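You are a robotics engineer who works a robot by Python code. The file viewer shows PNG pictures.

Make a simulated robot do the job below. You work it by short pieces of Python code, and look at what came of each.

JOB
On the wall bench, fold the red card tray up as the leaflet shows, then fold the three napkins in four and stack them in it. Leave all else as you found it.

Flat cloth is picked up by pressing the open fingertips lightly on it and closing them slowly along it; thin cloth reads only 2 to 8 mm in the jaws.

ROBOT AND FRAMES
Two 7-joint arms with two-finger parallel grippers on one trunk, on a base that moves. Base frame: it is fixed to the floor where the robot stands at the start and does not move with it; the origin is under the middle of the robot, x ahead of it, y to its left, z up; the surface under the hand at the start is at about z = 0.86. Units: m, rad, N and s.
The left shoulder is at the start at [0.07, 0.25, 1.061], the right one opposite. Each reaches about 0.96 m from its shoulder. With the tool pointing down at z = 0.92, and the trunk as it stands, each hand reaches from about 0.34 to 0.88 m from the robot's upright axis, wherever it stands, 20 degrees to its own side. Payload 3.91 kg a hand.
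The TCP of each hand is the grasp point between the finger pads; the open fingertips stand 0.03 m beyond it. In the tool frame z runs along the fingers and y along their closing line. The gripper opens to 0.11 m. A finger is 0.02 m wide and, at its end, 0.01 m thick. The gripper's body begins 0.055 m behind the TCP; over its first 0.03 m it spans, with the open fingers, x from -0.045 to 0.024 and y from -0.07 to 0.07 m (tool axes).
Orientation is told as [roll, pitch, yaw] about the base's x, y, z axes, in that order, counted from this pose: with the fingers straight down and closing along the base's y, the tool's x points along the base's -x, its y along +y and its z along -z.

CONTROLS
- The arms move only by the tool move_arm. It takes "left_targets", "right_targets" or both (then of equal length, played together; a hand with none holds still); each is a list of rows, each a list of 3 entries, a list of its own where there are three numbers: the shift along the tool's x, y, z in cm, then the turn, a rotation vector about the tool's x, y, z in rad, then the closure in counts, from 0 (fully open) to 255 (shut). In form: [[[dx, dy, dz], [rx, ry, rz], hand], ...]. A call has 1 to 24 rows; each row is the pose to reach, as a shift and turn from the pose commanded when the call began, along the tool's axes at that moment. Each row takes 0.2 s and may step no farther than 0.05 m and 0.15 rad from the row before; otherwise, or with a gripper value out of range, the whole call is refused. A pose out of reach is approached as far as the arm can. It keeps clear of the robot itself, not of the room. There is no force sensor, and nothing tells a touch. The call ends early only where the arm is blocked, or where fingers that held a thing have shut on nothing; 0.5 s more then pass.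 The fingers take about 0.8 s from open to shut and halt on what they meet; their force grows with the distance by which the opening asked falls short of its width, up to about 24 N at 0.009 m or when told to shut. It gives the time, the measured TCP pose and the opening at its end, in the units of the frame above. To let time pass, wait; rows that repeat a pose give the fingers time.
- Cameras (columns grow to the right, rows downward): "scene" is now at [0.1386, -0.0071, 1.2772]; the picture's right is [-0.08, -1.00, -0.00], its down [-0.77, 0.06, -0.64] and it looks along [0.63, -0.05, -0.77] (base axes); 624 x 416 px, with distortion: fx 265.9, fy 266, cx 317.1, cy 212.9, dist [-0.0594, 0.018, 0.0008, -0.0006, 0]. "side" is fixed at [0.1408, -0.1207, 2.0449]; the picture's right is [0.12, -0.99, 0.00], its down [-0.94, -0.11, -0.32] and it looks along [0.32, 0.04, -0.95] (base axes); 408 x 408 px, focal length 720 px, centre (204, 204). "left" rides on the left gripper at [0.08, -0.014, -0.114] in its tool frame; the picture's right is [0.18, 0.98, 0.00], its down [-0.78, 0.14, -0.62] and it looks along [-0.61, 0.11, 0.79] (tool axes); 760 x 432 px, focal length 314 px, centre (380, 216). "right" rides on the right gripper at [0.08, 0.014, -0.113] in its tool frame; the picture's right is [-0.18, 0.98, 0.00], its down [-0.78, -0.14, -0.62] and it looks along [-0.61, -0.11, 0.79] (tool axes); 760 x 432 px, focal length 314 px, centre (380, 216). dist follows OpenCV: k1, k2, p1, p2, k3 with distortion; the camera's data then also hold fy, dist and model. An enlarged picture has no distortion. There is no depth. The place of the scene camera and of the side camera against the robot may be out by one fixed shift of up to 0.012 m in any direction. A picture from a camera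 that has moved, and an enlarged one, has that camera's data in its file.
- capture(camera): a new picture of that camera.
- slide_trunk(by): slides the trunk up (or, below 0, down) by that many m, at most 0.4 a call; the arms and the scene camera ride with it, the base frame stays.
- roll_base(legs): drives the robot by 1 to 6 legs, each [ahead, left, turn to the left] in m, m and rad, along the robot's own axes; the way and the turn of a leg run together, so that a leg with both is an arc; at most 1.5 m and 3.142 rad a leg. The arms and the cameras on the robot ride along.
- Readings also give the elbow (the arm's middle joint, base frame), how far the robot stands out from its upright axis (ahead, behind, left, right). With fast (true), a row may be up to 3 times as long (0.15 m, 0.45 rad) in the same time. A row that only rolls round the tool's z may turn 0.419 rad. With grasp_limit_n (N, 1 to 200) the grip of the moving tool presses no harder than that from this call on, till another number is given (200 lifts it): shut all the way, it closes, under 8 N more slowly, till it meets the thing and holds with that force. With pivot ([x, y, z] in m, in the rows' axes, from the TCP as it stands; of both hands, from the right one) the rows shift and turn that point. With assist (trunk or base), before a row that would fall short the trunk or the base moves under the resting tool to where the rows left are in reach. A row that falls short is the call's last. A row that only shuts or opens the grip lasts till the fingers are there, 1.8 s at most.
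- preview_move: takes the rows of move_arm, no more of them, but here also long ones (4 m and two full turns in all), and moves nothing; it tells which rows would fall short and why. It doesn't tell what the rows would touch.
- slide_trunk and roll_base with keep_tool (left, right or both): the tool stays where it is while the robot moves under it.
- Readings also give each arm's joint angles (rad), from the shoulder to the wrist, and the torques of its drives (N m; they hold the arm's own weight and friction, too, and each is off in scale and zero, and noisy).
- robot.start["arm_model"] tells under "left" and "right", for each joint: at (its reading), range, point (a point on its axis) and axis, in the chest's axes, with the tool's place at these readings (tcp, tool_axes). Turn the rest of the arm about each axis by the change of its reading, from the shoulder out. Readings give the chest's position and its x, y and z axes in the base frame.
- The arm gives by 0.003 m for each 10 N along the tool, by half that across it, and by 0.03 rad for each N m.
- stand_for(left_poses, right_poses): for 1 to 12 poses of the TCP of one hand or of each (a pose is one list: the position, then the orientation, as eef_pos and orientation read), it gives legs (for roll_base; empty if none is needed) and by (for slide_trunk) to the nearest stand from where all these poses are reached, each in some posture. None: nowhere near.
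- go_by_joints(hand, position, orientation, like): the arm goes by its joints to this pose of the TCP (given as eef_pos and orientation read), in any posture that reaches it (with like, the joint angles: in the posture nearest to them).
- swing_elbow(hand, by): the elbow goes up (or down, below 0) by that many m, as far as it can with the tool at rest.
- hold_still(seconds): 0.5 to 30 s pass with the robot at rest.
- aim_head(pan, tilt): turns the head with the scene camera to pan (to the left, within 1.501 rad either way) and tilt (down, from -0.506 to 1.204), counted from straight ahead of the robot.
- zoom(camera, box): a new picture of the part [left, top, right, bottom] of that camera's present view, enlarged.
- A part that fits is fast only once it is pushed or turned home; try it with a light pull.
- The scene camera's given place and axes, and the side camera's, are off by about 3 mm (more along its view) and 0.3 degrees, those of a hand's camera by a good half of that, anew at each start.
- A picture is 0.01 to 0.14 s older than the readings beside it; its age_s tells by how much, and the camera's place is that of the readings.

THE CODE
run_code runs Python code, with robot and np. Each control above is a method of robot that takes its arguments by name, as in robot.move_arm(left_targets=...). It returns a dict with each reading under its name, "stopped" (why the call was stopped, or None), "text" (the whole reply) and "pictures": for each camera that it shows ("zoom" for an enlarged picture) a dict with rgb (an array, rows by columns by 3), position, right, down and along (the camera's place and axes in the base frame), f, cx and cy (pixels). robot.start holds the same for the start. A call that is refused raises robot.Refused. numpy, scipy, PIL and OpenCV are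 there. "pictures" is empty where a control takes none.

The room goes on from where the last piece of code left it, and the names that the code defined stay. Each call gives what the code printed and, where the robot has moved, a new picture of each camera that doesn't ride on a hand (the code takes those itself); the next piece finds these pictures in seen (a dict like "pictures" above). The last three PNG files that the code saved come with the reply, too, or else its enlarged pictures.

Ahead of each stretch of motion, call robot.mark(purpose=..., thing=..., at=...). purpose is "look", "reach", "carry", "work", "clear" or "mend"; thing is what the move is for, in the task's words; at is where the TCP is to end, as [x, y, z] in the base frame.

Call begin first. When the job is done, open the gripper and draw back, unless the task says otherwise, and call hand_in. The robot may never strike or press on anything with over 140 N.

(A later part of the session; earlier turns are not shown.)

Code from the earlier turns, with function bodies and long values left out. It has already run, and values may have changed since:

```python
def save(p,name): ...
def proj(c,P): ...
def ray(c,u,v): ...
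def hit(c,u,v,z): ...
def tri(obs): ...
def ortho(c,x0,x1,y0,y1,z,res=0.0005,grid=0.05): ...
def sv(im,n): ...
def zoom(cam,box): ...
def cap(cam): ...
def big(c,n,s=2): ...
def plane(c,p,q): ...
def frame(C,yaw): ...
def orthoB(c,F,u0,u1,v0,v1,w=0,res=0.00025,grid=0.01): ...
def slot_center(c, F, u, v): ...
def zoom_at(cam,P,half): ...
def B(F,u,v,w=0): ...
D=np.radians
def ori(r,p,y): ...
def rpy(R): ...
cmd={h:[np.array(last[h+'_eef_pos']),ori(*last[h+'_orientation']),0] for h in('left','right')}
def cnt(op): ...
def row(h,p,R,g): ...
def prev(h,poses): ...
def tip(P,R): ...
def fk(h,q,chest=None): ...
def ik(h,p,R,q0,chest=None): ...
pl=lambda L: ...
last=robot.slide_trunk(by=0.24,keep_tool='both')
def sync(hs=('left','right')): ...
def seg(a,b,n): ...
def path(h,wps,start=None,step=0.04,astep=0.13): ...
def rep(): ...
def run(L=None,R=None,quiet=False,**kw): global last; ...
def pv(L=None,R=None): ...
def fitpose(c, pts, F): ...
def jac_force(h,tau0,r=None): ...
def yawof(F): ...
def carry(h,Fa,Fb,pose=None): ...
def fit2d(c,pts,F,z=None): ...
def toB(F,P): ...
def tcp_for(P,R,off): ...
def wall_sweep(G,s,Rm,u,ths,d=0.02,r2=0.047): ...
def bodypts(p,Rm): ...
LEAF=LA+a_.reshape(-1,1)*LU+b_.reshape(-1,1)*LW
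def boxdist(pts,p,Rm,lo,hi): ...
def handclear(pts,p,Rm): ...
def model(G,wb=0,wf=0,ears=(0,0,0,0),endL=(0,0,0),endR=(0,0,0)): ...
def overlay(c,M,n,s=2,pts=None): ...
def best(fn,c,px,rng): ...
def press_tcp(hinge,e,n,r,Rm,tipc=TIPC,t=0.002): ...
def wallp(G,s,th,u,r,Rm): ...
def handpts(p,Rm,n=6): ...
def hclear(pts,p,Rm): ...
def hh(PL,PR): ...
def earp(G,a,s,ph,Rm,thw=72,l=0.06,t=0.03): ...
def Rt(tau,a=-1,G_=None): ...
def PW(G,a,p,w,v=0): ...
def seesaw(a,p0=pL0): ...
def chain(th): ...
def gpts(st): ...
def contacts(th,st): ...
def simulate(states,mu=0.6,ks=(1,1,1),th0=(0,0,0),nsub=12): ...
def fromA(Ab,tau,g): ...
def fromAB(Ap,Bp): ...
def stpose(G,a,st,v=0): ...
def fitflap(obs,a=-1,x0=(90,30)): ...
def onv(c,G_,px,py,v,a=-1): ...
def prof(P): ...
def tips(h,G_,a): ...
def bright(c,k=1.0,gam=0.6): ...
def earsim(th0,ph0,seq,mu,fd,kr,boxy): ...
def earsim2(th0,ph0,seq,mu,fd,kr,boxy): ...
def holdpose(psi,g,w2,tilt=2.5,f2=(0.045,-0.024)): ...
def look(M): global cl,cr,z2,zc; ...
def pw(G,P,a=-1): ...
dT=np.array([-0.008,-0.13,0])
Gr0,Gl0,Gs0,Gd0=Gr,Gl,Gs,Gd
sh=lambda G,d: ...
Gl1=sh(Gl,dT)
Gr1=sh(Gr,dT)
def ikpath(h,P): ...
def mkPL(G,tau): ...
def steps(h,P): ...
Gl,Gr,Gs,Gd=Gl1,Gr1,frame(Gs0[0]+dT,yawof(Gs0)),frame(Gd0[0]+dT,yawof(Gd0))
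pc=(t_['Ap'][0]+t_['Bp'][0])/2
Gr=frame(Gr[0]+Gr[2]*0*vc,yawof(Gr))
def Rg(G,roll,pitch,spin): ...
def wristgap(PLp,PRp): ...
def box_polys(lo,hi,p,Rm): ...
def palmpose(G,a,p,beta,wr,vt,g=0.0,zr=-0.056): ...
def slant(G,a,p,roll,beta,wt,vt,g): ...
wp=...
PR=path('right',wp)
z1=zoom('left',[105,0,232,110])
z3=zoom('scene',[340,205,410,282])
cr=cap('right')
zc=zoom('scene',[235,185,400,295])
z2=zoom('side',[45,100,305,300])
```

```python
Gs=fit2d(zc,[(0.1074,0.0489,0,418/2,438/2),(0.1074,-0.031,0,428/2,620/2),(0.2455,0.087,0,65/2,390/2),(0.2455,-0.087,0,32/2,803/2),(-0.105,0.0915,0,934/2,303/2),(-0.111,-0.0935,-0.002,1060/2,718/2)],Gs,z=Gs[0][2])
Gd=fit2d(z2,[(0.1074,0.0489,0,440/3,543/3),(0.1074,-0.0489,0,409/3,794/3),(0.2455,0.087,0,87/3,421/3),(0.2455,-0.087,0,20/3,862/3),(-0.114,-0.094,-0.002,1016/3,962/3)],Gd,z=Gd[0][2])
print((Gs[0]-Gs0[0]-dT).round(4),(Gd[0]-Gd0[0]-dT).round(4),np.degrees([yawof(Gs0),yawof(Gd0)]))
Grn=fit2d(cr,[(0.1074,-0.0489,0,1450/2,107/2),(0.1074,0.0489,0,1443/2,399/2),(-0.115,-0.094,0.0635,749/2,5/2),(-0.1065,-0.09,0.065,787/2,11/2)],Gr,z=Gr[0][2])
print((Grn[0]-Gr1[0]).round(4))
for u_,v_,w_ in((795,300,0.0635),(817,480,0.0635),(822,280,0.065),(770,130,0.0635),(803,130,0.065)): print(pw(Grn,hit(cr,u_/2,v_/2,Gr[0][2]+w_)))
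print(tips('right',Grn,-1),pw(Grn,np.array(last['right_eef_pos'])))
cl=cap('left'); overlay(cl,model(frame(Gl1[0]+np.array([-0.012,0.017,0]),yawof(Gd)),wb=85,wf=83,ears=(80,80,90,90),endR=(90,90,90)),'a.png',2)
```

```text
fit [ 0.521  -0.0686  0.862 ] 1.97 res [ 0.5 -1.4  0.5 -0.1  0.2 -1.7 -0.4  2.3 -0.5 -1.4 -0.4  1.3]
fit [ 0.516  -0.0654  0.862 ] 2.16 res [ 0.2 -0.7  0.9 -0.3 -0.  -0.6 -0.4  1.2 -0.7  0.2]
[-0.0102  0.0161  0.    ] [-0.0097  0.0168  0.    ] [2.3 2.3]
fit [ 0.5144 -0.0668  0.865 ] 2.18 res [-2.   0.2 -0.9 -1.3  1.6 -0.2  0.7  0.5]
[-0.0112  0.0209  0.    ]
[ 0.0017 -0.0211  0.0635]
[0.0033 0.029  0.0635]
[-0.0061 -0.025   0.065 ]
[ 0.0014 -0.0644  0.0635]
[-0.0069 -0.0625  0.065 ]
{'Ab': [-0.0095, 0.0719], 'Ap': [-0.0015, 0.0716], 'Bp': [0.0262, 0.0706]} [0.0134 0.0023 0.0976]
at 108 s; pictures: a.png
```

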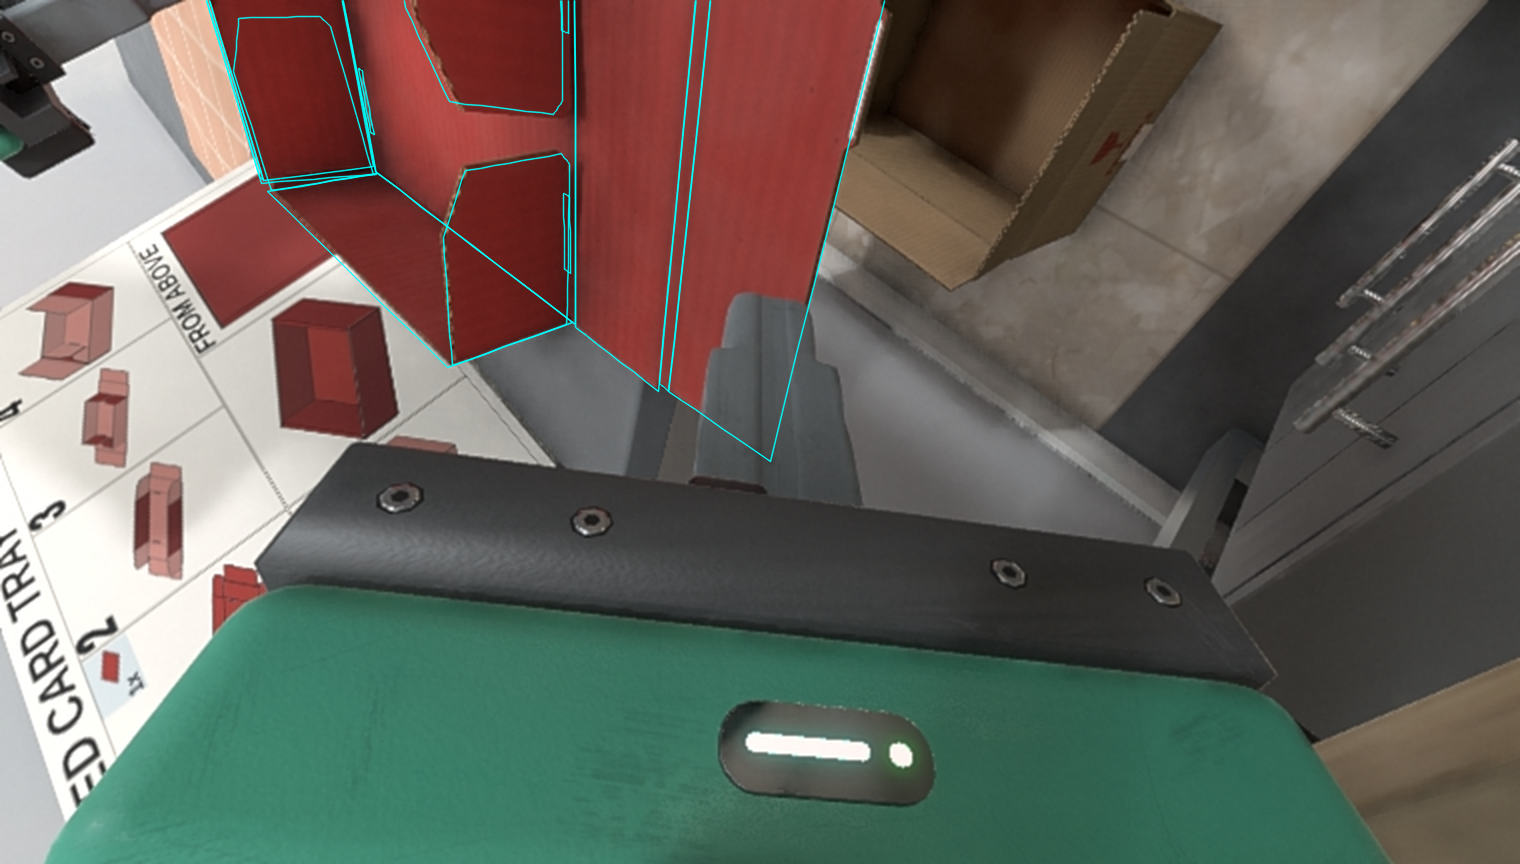

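```python
sync(('right',)); cmd['right'][2]=cnt(0.028)
Gr=frame(Grn[0]+0.0025*Grn[1]*1.0-0.0035*Grn[1],yawof(Grn))   # wall centre at p=-0.0035
print(tips('right',Gr,-1)); pc=-0.0035
Gl=frame(Gl1[0]+np.array([-0.012,0.017,0]),D(2.1))
pa,Ra,ga=cmd['right']
wp=[(pa+np.array([0,0,0.006]),Ra,ga),slant(Gr,-1,pc,0,33,0.078,-0.028,0.028),slant(Gr,-1,pc,0,37,0.073,-0.036,0.028)]
PR=path('right',wp); print(len(PR))
robot.mark(purpose='mend',thing='right end wall of the red card tray',at=list(map(float,PR[-1][0])))
run(R=PR)
print(tips('right',Gr,-1))
cr=cap('right'); overlay(cr,model(Gr,wb=85,wf=83,ears=(80,80,90,90),endR=(90,90,90)),'a.png',2)
```

```text
{'Ab': [-0.0105, 0.0719], 'Ap': [-0.0025, 0.0716], 'Bp': [0.0252, 0.0706]}
3
["right joints allow a turn about the tool's z of: [5.585, -0.698]"]
left [0.5119 0.2178 0.931 ] err mm [-0.2 -0.6 -1.1] rpy [-43.2  -0.2   2.1] aerr 0.39 open 0.0
    q [ 1.41  1.04 -1.98  1.85 -1.    0.59 -2.81] tau [15.6  5.5  9.1  1.7  0.5 -0.4 -0. ]
right [ 0.4991 -0.1791  0.9602] err mm [-1.6 -0.2 -1.8] rpy [-0.3 37.2  2.3] aerr 0.41 open 0.0281
    q [ 1.58  0.54 -2.07  1.57 -1.04  1.49 -2.32] tau [31.4  0.2  7.1  0.8  0.6  0.3 -0. ]
t 109.2 stopped None chest [0.0052, 0.0004, 1.2958]
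{'Ab': [-0.0253, 0.0712], 'Ap': [-0.0173, 0.0712], 'Bp': [0.0108, 0.0714]}
at 109 s; pictures: scene, side, a.png
```

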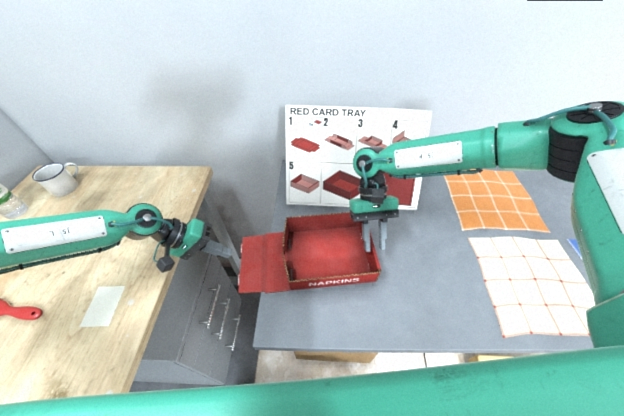

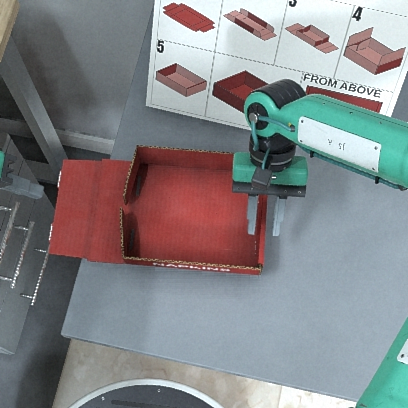

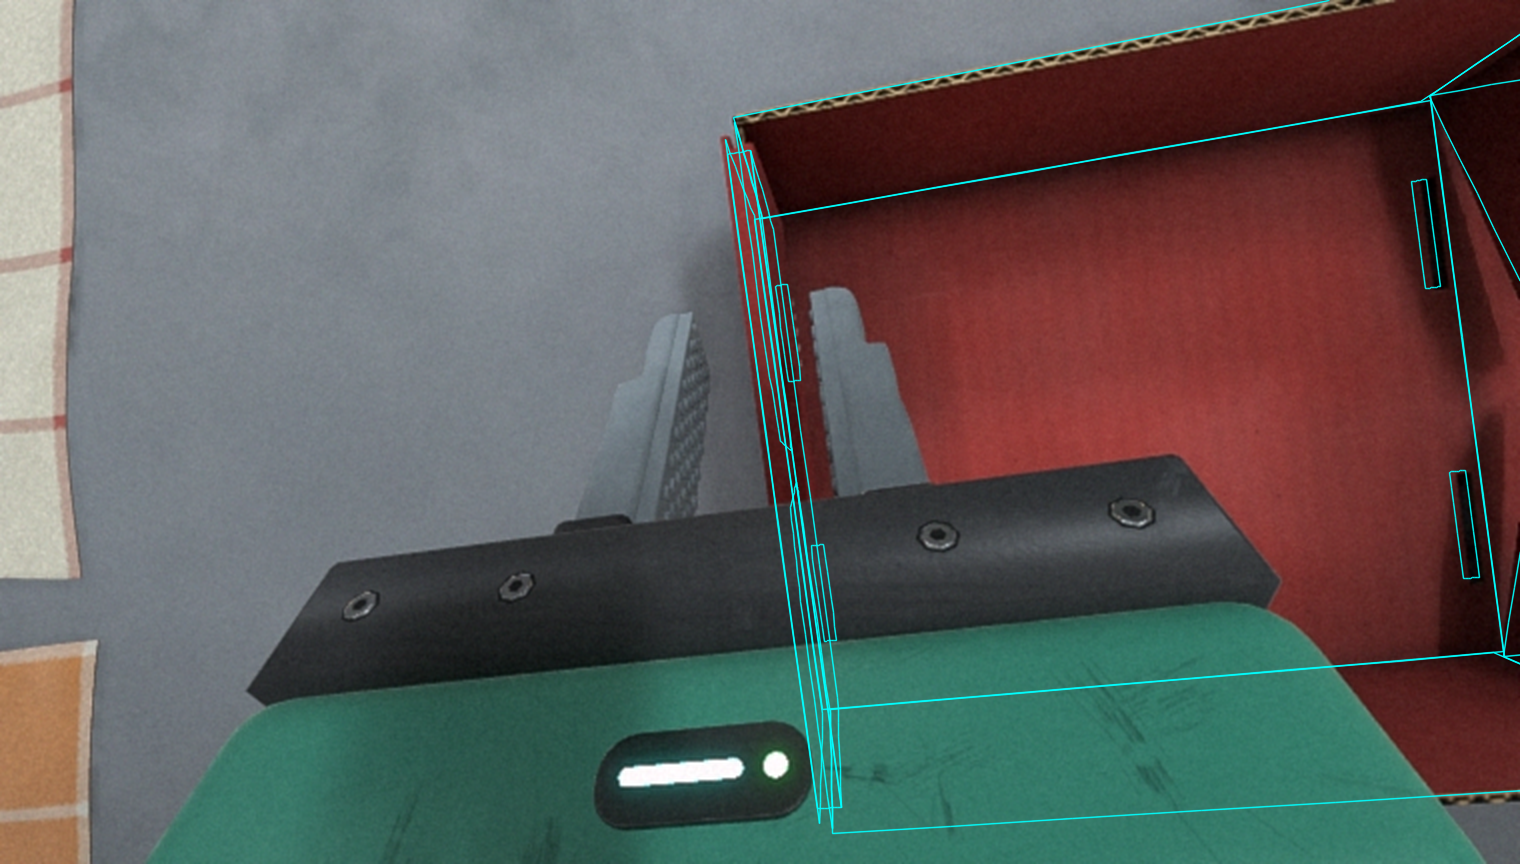

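```python
wp=[slant(Gr,-1,pc,0,41,0.048,-0.048,0.028),palmpose(Gr,-1,pc,43,0.073,-0.056,0.028),palmpose(Gr,-1,pc,43,0.072,-0.056,0.0),palmpose(Gr,-1,pc,43,0.0715,-0.056,0.0)]
PR=path('right',wp,step=0.03); print(len(PR))
robot.mark(purpose='work',thing='right end wall of the red card tray (tabs into slots)',at=list(map(float,PR[-1][0])))
run(R=PR)
print(tips('right',Gr,-1))
z1=zoom('left',[95,0,232,110]); big(bright(z1),'a.png',2)
z3=zoom('scene',[335,205,405,287]); big(bright(z3,1,0.8),'b.png',2)
```

```text
4
["right joints allow a turn about the tool's z of: [5.585, -0.698]"]
left [0.5113 0.2185 0.9307] err mm [-0.8  0.1 -1.4] rpy [-43.3  -0.2   2.1] aerr 0.46 open 0.0
    q [ 1.4   1.04 -1.98  1.84 -1.    0.59 -2.82] tau [16.6  3.5  8.3  1.6  0.5 -0.2 -0. ]
right [ 0.4841 -0.1793  0.9165] err mm [0.9 0.3 4.6] rpy [-0.3 41.8  2.1] aerr 1.2 open 0.009
    q [ 1.48  0.51 -2.09  1.49 -1.03  1.49 -2.36] tau [20.1 -0.9  2.3  1.1 -0.4 -0.5  0.1]
t 110.6 stopped None chest [0.0035, 0.0012, 1.2991]
{'Ab': [-0.0161, 0.0291], 'Ap': [-0.0081, 0.0291], 'Bp': [0.0009, 0.0292]}
at 111 s; pictures: scene, side, a.png, b.png
```

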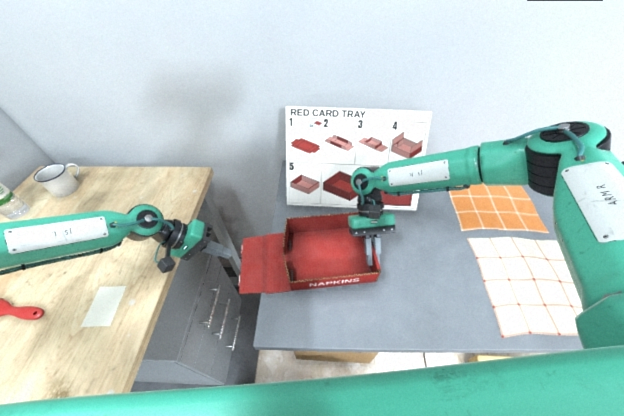

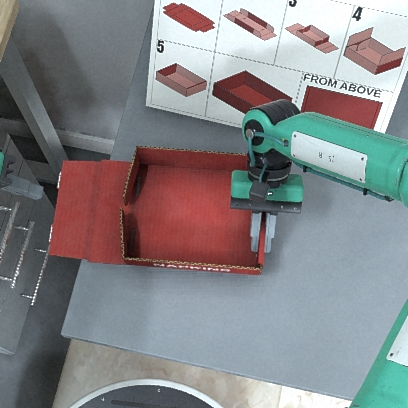

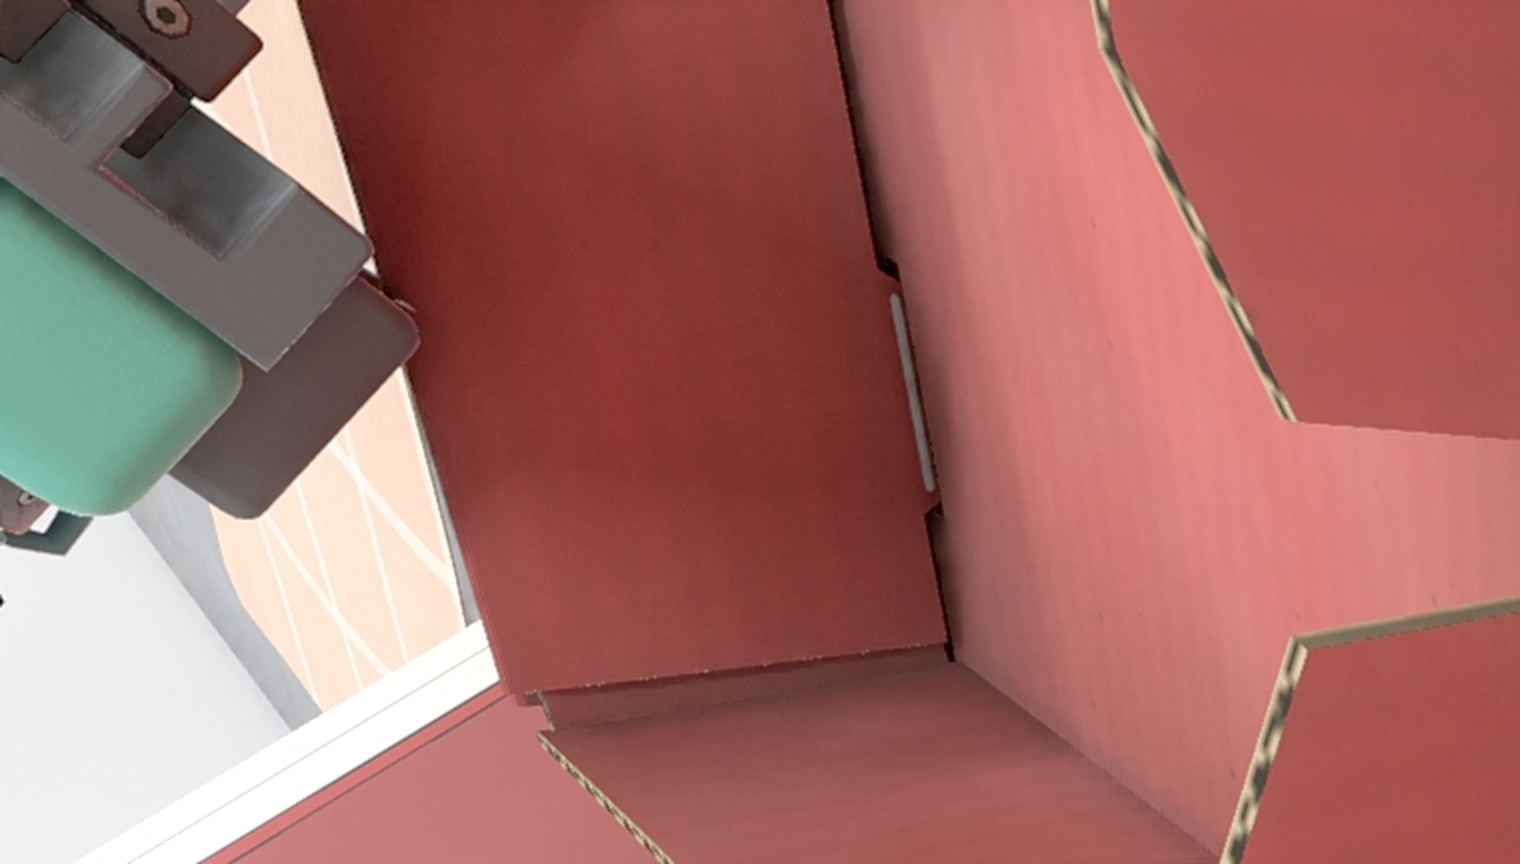

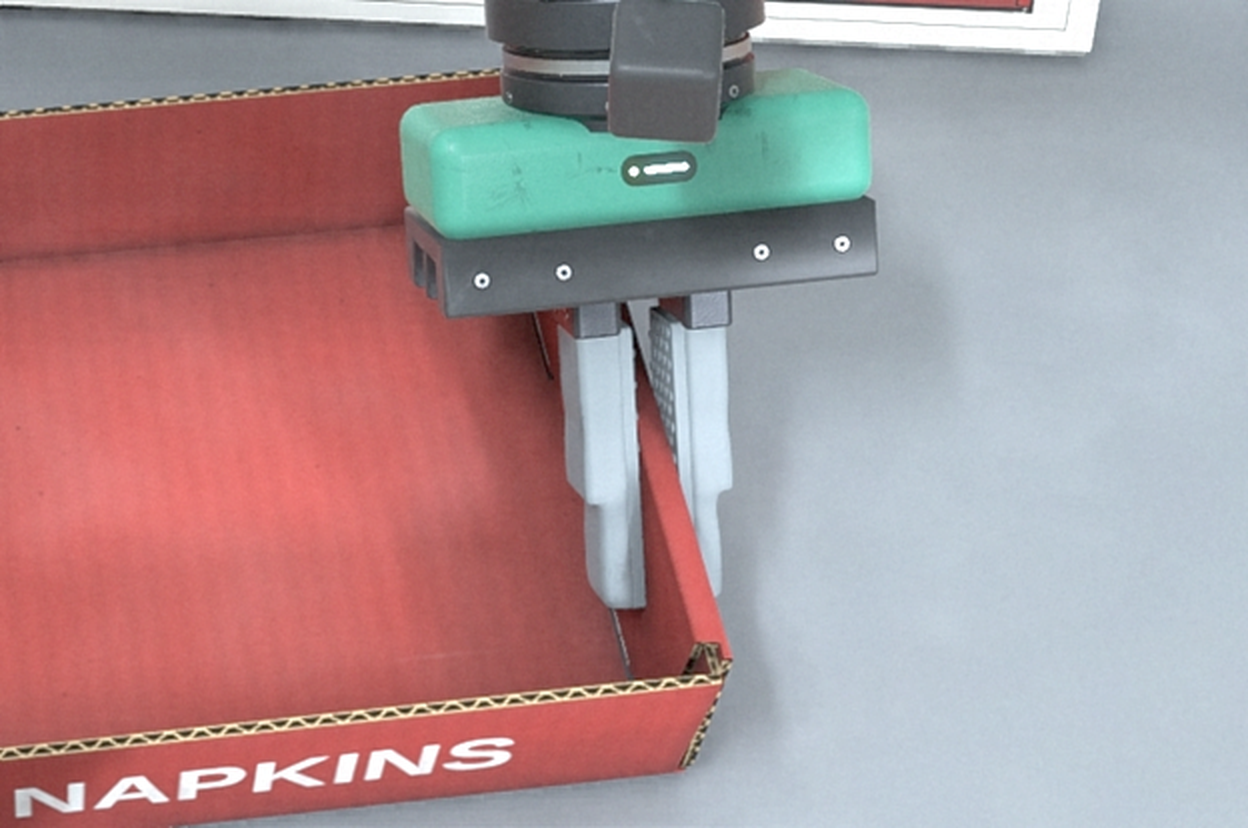

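```python
wp=[palmpose(Gr,-1,pc,43.5,0.067,-0.056,0.0),palmpose(Gr,-1,pc,44,0.0625,-0.056,0.0)]
PR=path('right',wp,step=0.03)
robot.mark(purpose='work',thing='right end wall of the red card tray (tabs into slots)',at=list(map(float,PR[-1][0])))
run(R=PR)
print(tips('right',Gr,-1))
z1=zoom('left',[95,0,232,110]); big(bright(z1),'a.png',2)
z3=zoom('scene',[335,205,405,287]); big(bright(z3,1,0.8),'b.png',2)
```

```text
["right joints allow a turn about the tool's z of: [5.585, -0.698]"]
left [0.51   0.2188 0.931 ] err mm [-2.1  0.4 -1.1] rpy [-43.3  -0.3   2.1] aerr 0.51 open 0.0
    q [ 1.4   1.03 -1.98  1.83 -0.99  0.59 -2.82] tau [16.   4.5  8.7  0.9  0.7 -0.3 -0. ]
right [ 0.4841 -0.1792  0.9149] err mm [ 0.6  0.4 11. ] rpy [-0.3 41.8  2.1] aerr 2.19 open 0.0092
    q [ 1.48  0.5  -2.09  1.47 -1.03  1.49 -2.37] tau [10.4 -1.  -0.6 -1.7 -2.2 -2.4  0. ]
t 111.4 stopped None chest [0.0001, 0.0014, 1.2995]
{'Ab': [-0.0163, 0.0275], 'Ap': [-0.0083, 0.0275], 'Bp': [0.0009, 0.0276]}
at 112 s; pictures: scene, side, a.png, b.png
```

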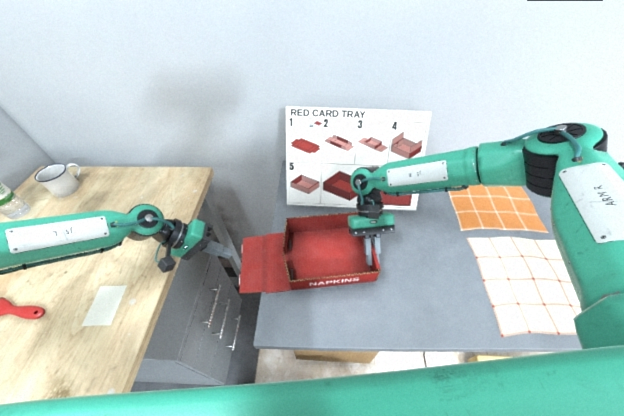

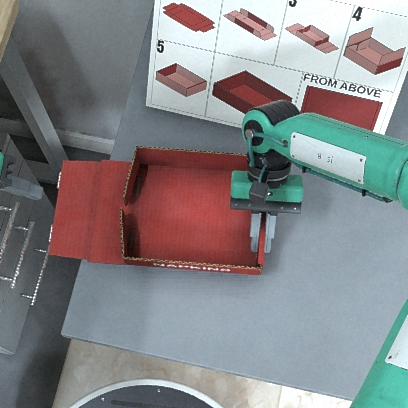

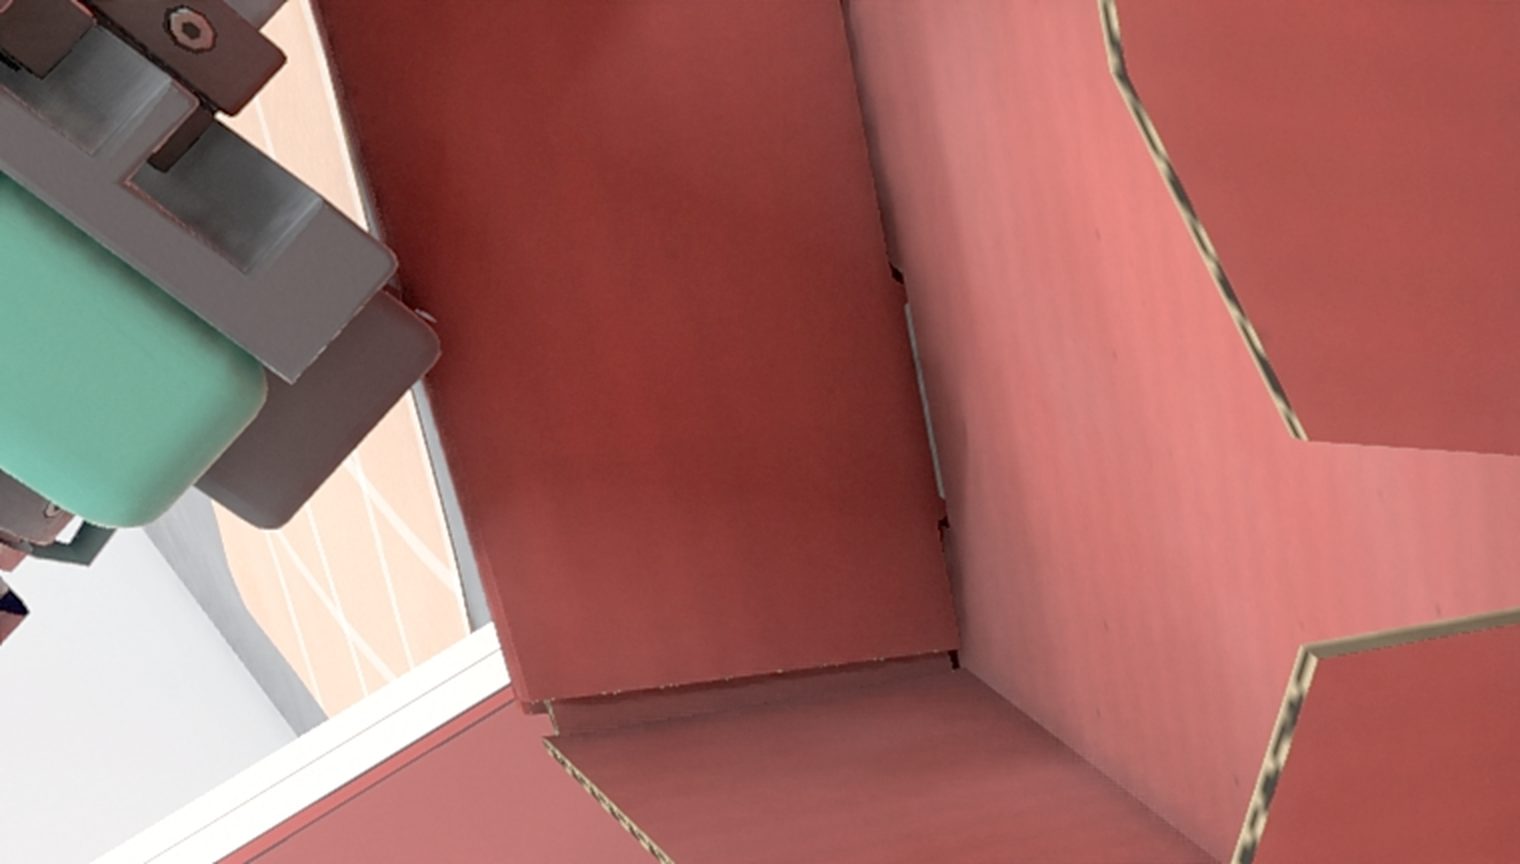

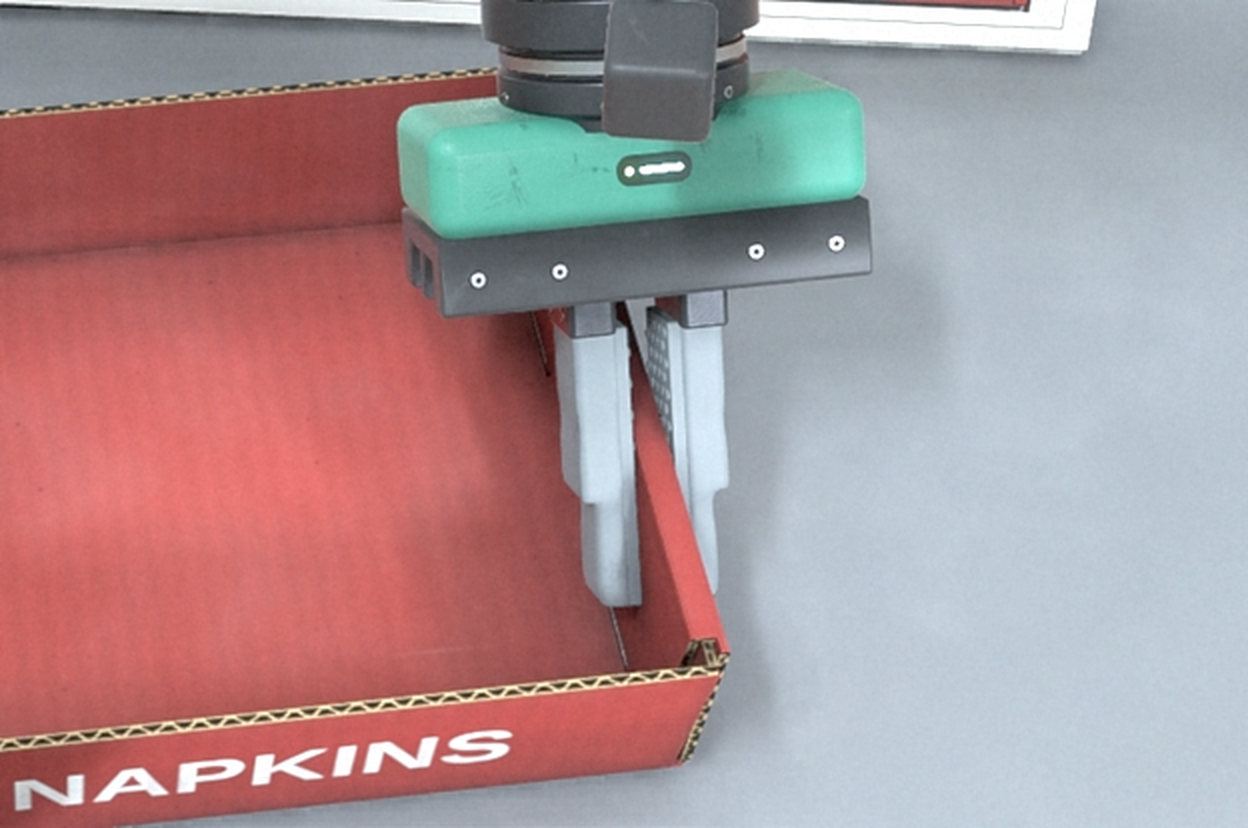

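```python
Gr=frame(Gr[0],D(2.1))
def rhold(wA,g=0.085,roll=-3,pB=0.0055,v=-0.01):
    Rm=Rg(Gr,roll,0,0); T_=PW(Gr,-1,pB,0,v); P=tcp_for(T_,Rm,[0,-g/2,0.03])
    zA=(P+Rm@np.array([0,g/2+0.005,0.03]))[2]; P[2]+=0.8662+wA-zA
    return (P,Rm,cnt(g))
wp=[palmpose(Gr,-1,pc,44,0.0635,-0.056,0.022),palmpose(Gr,-1,pc,43,0.080,-0.056,0.03),
    slant(Gr,-1,pc-0.004,0,36,0.030,-0.05,0.05),
    slant(Gr,-1,-0.032,-2.5,7,0.014,-0.016,0.085),rhold(0.002),rhold(-0.007)]
PR=path('right',wp); print(len(PR),steps('right',PR))
for p,Rm,g in PR:
    gg=0.11*(1-g/255); print(pw(Gr,p+Rm@np.array([0,-gg/2,0.03])), pw(Gr,p+Rm@np.array([-0.045,0,-0.062]))[2])
n=len(PR)
wl=[stpose(Gl,1,(0.150,0.02,43,0))+(0.008,),stpose(Gl,1,(0.147,-0.013,43,0))+(0.008,)]
PL=path('left',wl); PL=[tuple(cmd['left'])]*(n-len(PL))+PL
pv(PL,PR); print(hh(PL,PR).min())
```

```text
9 (np.float64(0.016), 0.127)
[ 0.0075 -0.056   0.0183] 0.0532
[ 0.0116 -0.056   0.0335] 0.0701
[ 0.0175 -0.05    0.03  ] 0.078
[ 0.0158 -0.0417  0.0257] 0.0843
[ 0.014  -0.0333  0.0218] 0.0902
[ 0.0122 -0.0247  0.0186] 0.0954
[ 0.0104 -0.016   0.0159] 0.0997
[ 0.0055 -0.01    0.0079] 0.0976
[ 0.0055 -0.01   -0.0011] 0.0886
left 9 every row is in reach
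right 9 every row is in reach
0.273
at 112 s; pictures: scene, side
```

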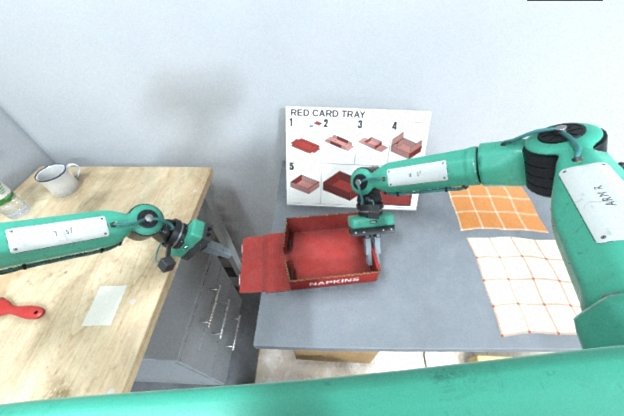

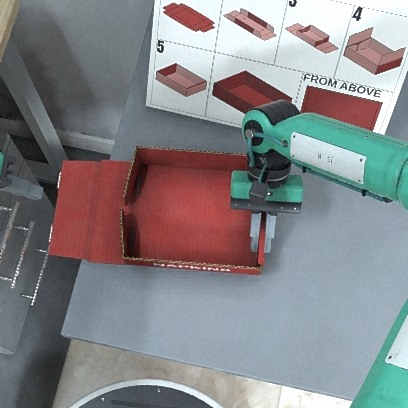

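```python
robot.mark(purpose='reach',thing='left end flap of the red card tray (right hand holds the floor)',at=list(map(float,PL[-1][0])))
run(L=PL,R=PR)
print(tips('right',Gr,-1),tips('left',Gl,1))
cl=cap('left'); overlay(cl,model(Gl,wb=85,wf=83,ears=(80,80,90,90),endR=(90,90,90)),'a.png',2)
z3=zoom('scene',[335,205,405,287]); big(bright(z3,1,0.8),'b.png',2)
cr=cap('right'); big(bright(cr,1,0.8),'c.png',2)
```

```text
["left joints allow a turn about the tool's z of: [0.175, -6.283]", "right joints allow a turn about the tool's z of: [4.887, -1.222]"]
left [0.5026 0.2169 0.873 ] err mm [ 0.3 -0.6 -1.1] rpy [-43.2  -0.2   2.1] aerr 0.27 open 0.0
    q [ 1.23  1.   -1.91  1.77 -1.02  0.55 -2.88] tau [15.7  6.3  8.1  1.6  0.6 -0.1 -0.2]
right [ 0.5056 -0.1435  0.8976] err mm [-1.7  0.1  6. ] rpy [-2.   0.1  2.6] aerr 1.11 open 0.0835
    q [ 1.59  0.53 -2.17  1.86 -1.75  1.04 -1.81] tau [19.3 -2.2  3.4  0.1 -0.6 -0.4  0. ]
t 114.8 stopped None chest [0.0025, 0.0003, 1.2956]
{'Ab': [-0.0874, 0.0009], 'Ap': [-0.0794, 0.0012], 'Bp': [0.0041, 0.0041]} {'Ab': [0.1405, -0.0086], 'Ap': [0.1463, -0.0141], 'Bp': [0.1463, -0.0141]}
at 115 s; pictures: scene, side, a.png, b.png, c.png
```

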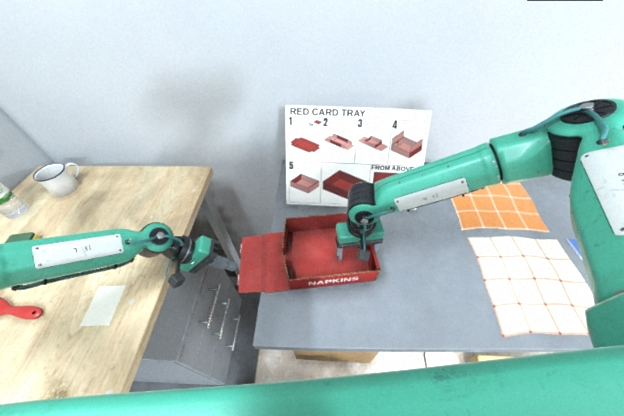

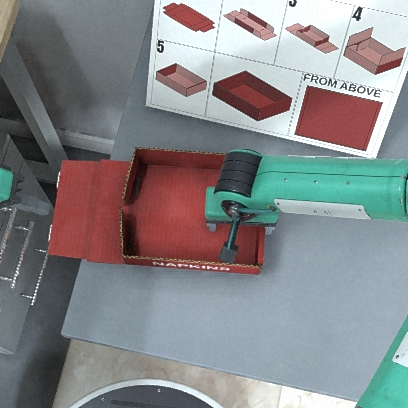

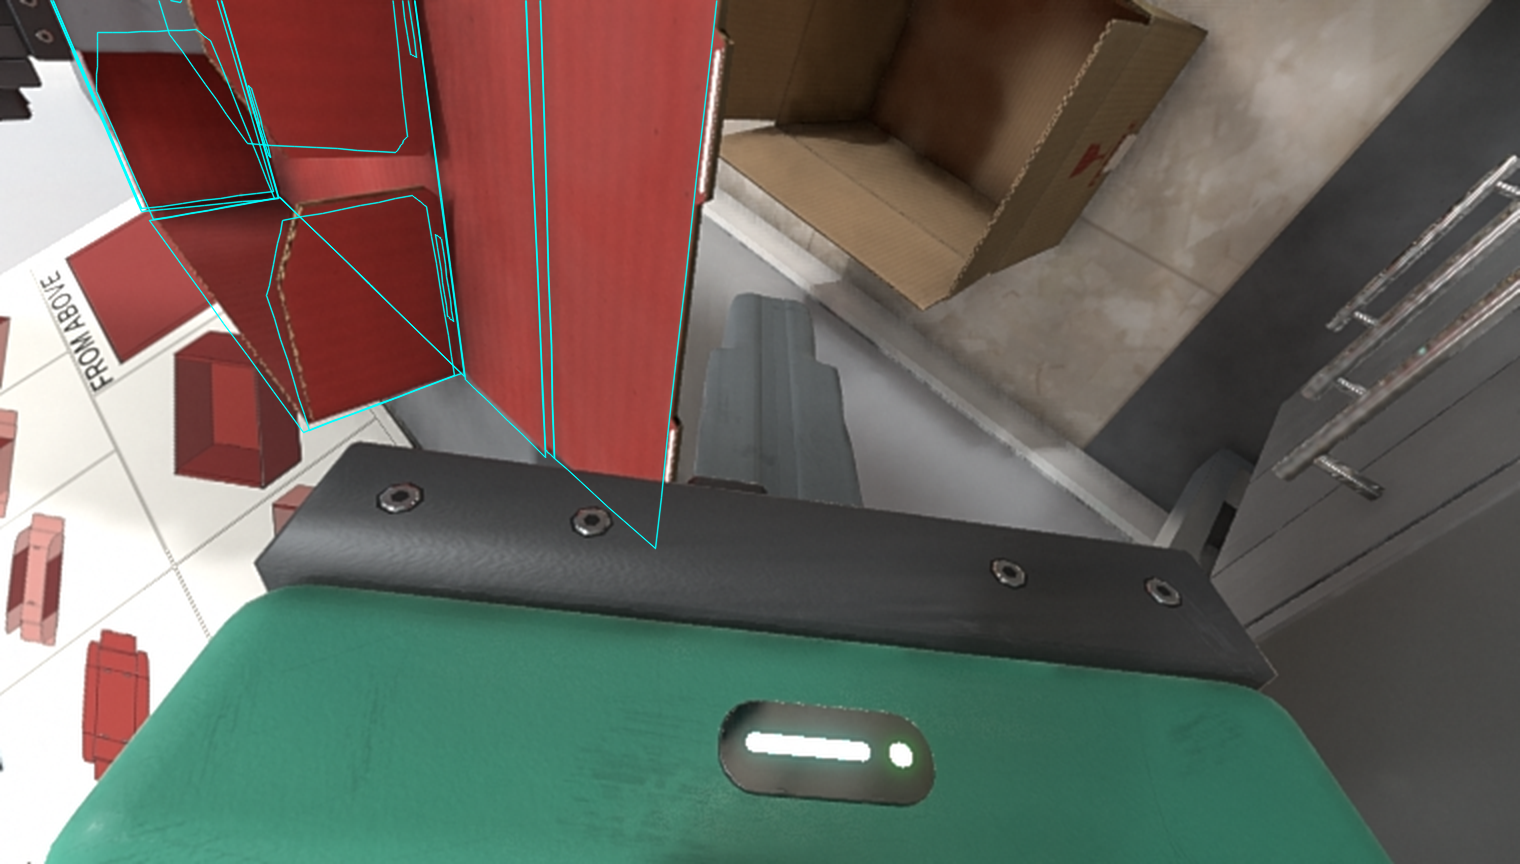

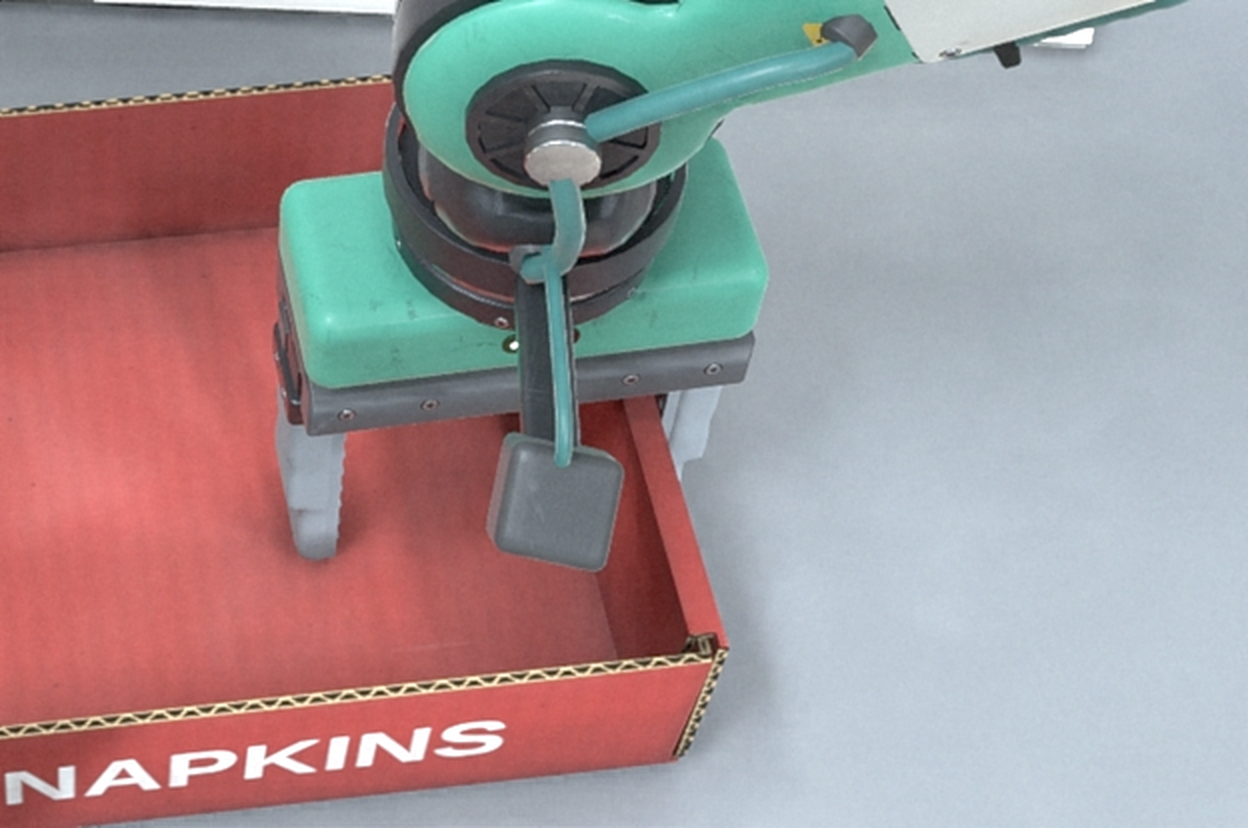

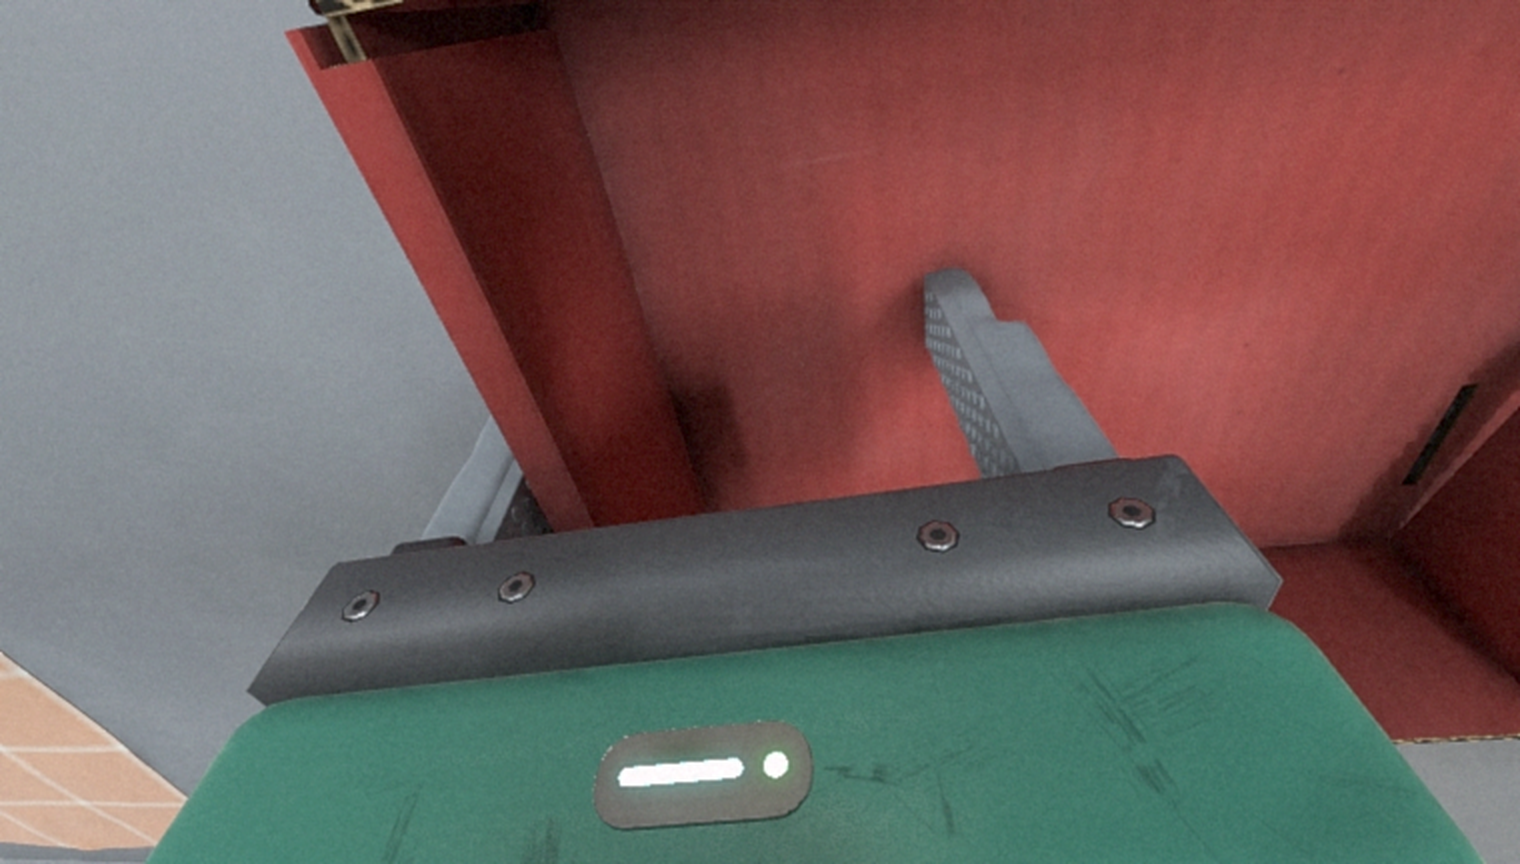

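```python
sts=[(0.133,-0.012,43,0),(0.122,-0.001,43,0),(0.116,0.018,43,0),fromA((0.100,0.041),44,0),fromA((0.086,0.065),45,0.004),fromA((0.069,0.083),45,0.02),fromA((0.052,0.095),46,0.036),fromA((0.030,0.104),46,0.052),fromA((0.006,0.110),47,0.06),fromA((-0.016,0.113),47,0.06),fromA((-0.029,0.110),48,0.06)]
PL=path('left',[stpose(Gl,1,s) for s in sts]); print(len(PL),steps('left',PL),hh(PL,[tuple(cmd['right'])]).min())
robot.mark(purpose='work',thing='left end wall of the red card tray',at=list(map(float,PL[-1][0])))
run(L=PL)
print(tips('right',Gr,-1),tips('left',Gl,1))
cl=cap('left'); overlay(cl,model(Gl,wb=87,wf=87,ears=(90,90,90,90),endL=(90,15,15),endR=(90,90,90)),'a.png',2)
zc=zoom('scene',[250,190,400,300]); big(bright(zc,1,0.8),'b.png',2)
cr=cap('right'); big(bright(cr,1,0.8),'c.png',2)
```

```text
11 (np.float64(0.025), 0.017) 0.139
["left joints allow a turn about the tool's z of: [0.698, -6.283]"]
left [0.5077 0.0707 0.9668] err mm [-0.1  1.8 -0.2] rpy [-48.2  -0.3   1.7] aerr 0.51 open 0.0593
    q [ 1.46  0.78 -1.98  1.92 -1.19  0.4  -2.41] tau [18.1  0.6  9.4  1.8  0.7 -1.2 -0.1]
right [ 0.5056 -0.1426  0.8977] err mm [-1.7  1.   6.1] rpy [-1.9 -0.1  2.4] aerr 1.16 open 0.0837
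    q [ 1.59  0.53 -2.17  1.86 -1.76  1.03 -1.8 ] tau [18.4 -2.5  2.7  0.1 -0.4 -0.2  0.1]
t 117.4 stopped None chest [0.003, 0.0006, 1.2955]
{'Ab': [-0.0884, 0.0011], 'Ap': [-0.0804, 0.0013], 'Bp': [0.0032, 0.0041]} {'Ab': [-0.0269, 0.1097], 'Ap': [-0.0216, 0.1037], 'Bp': [0.018, 0.0595]}
at 117 s; pictures: scene, side, a.png, b.png, c.png
```

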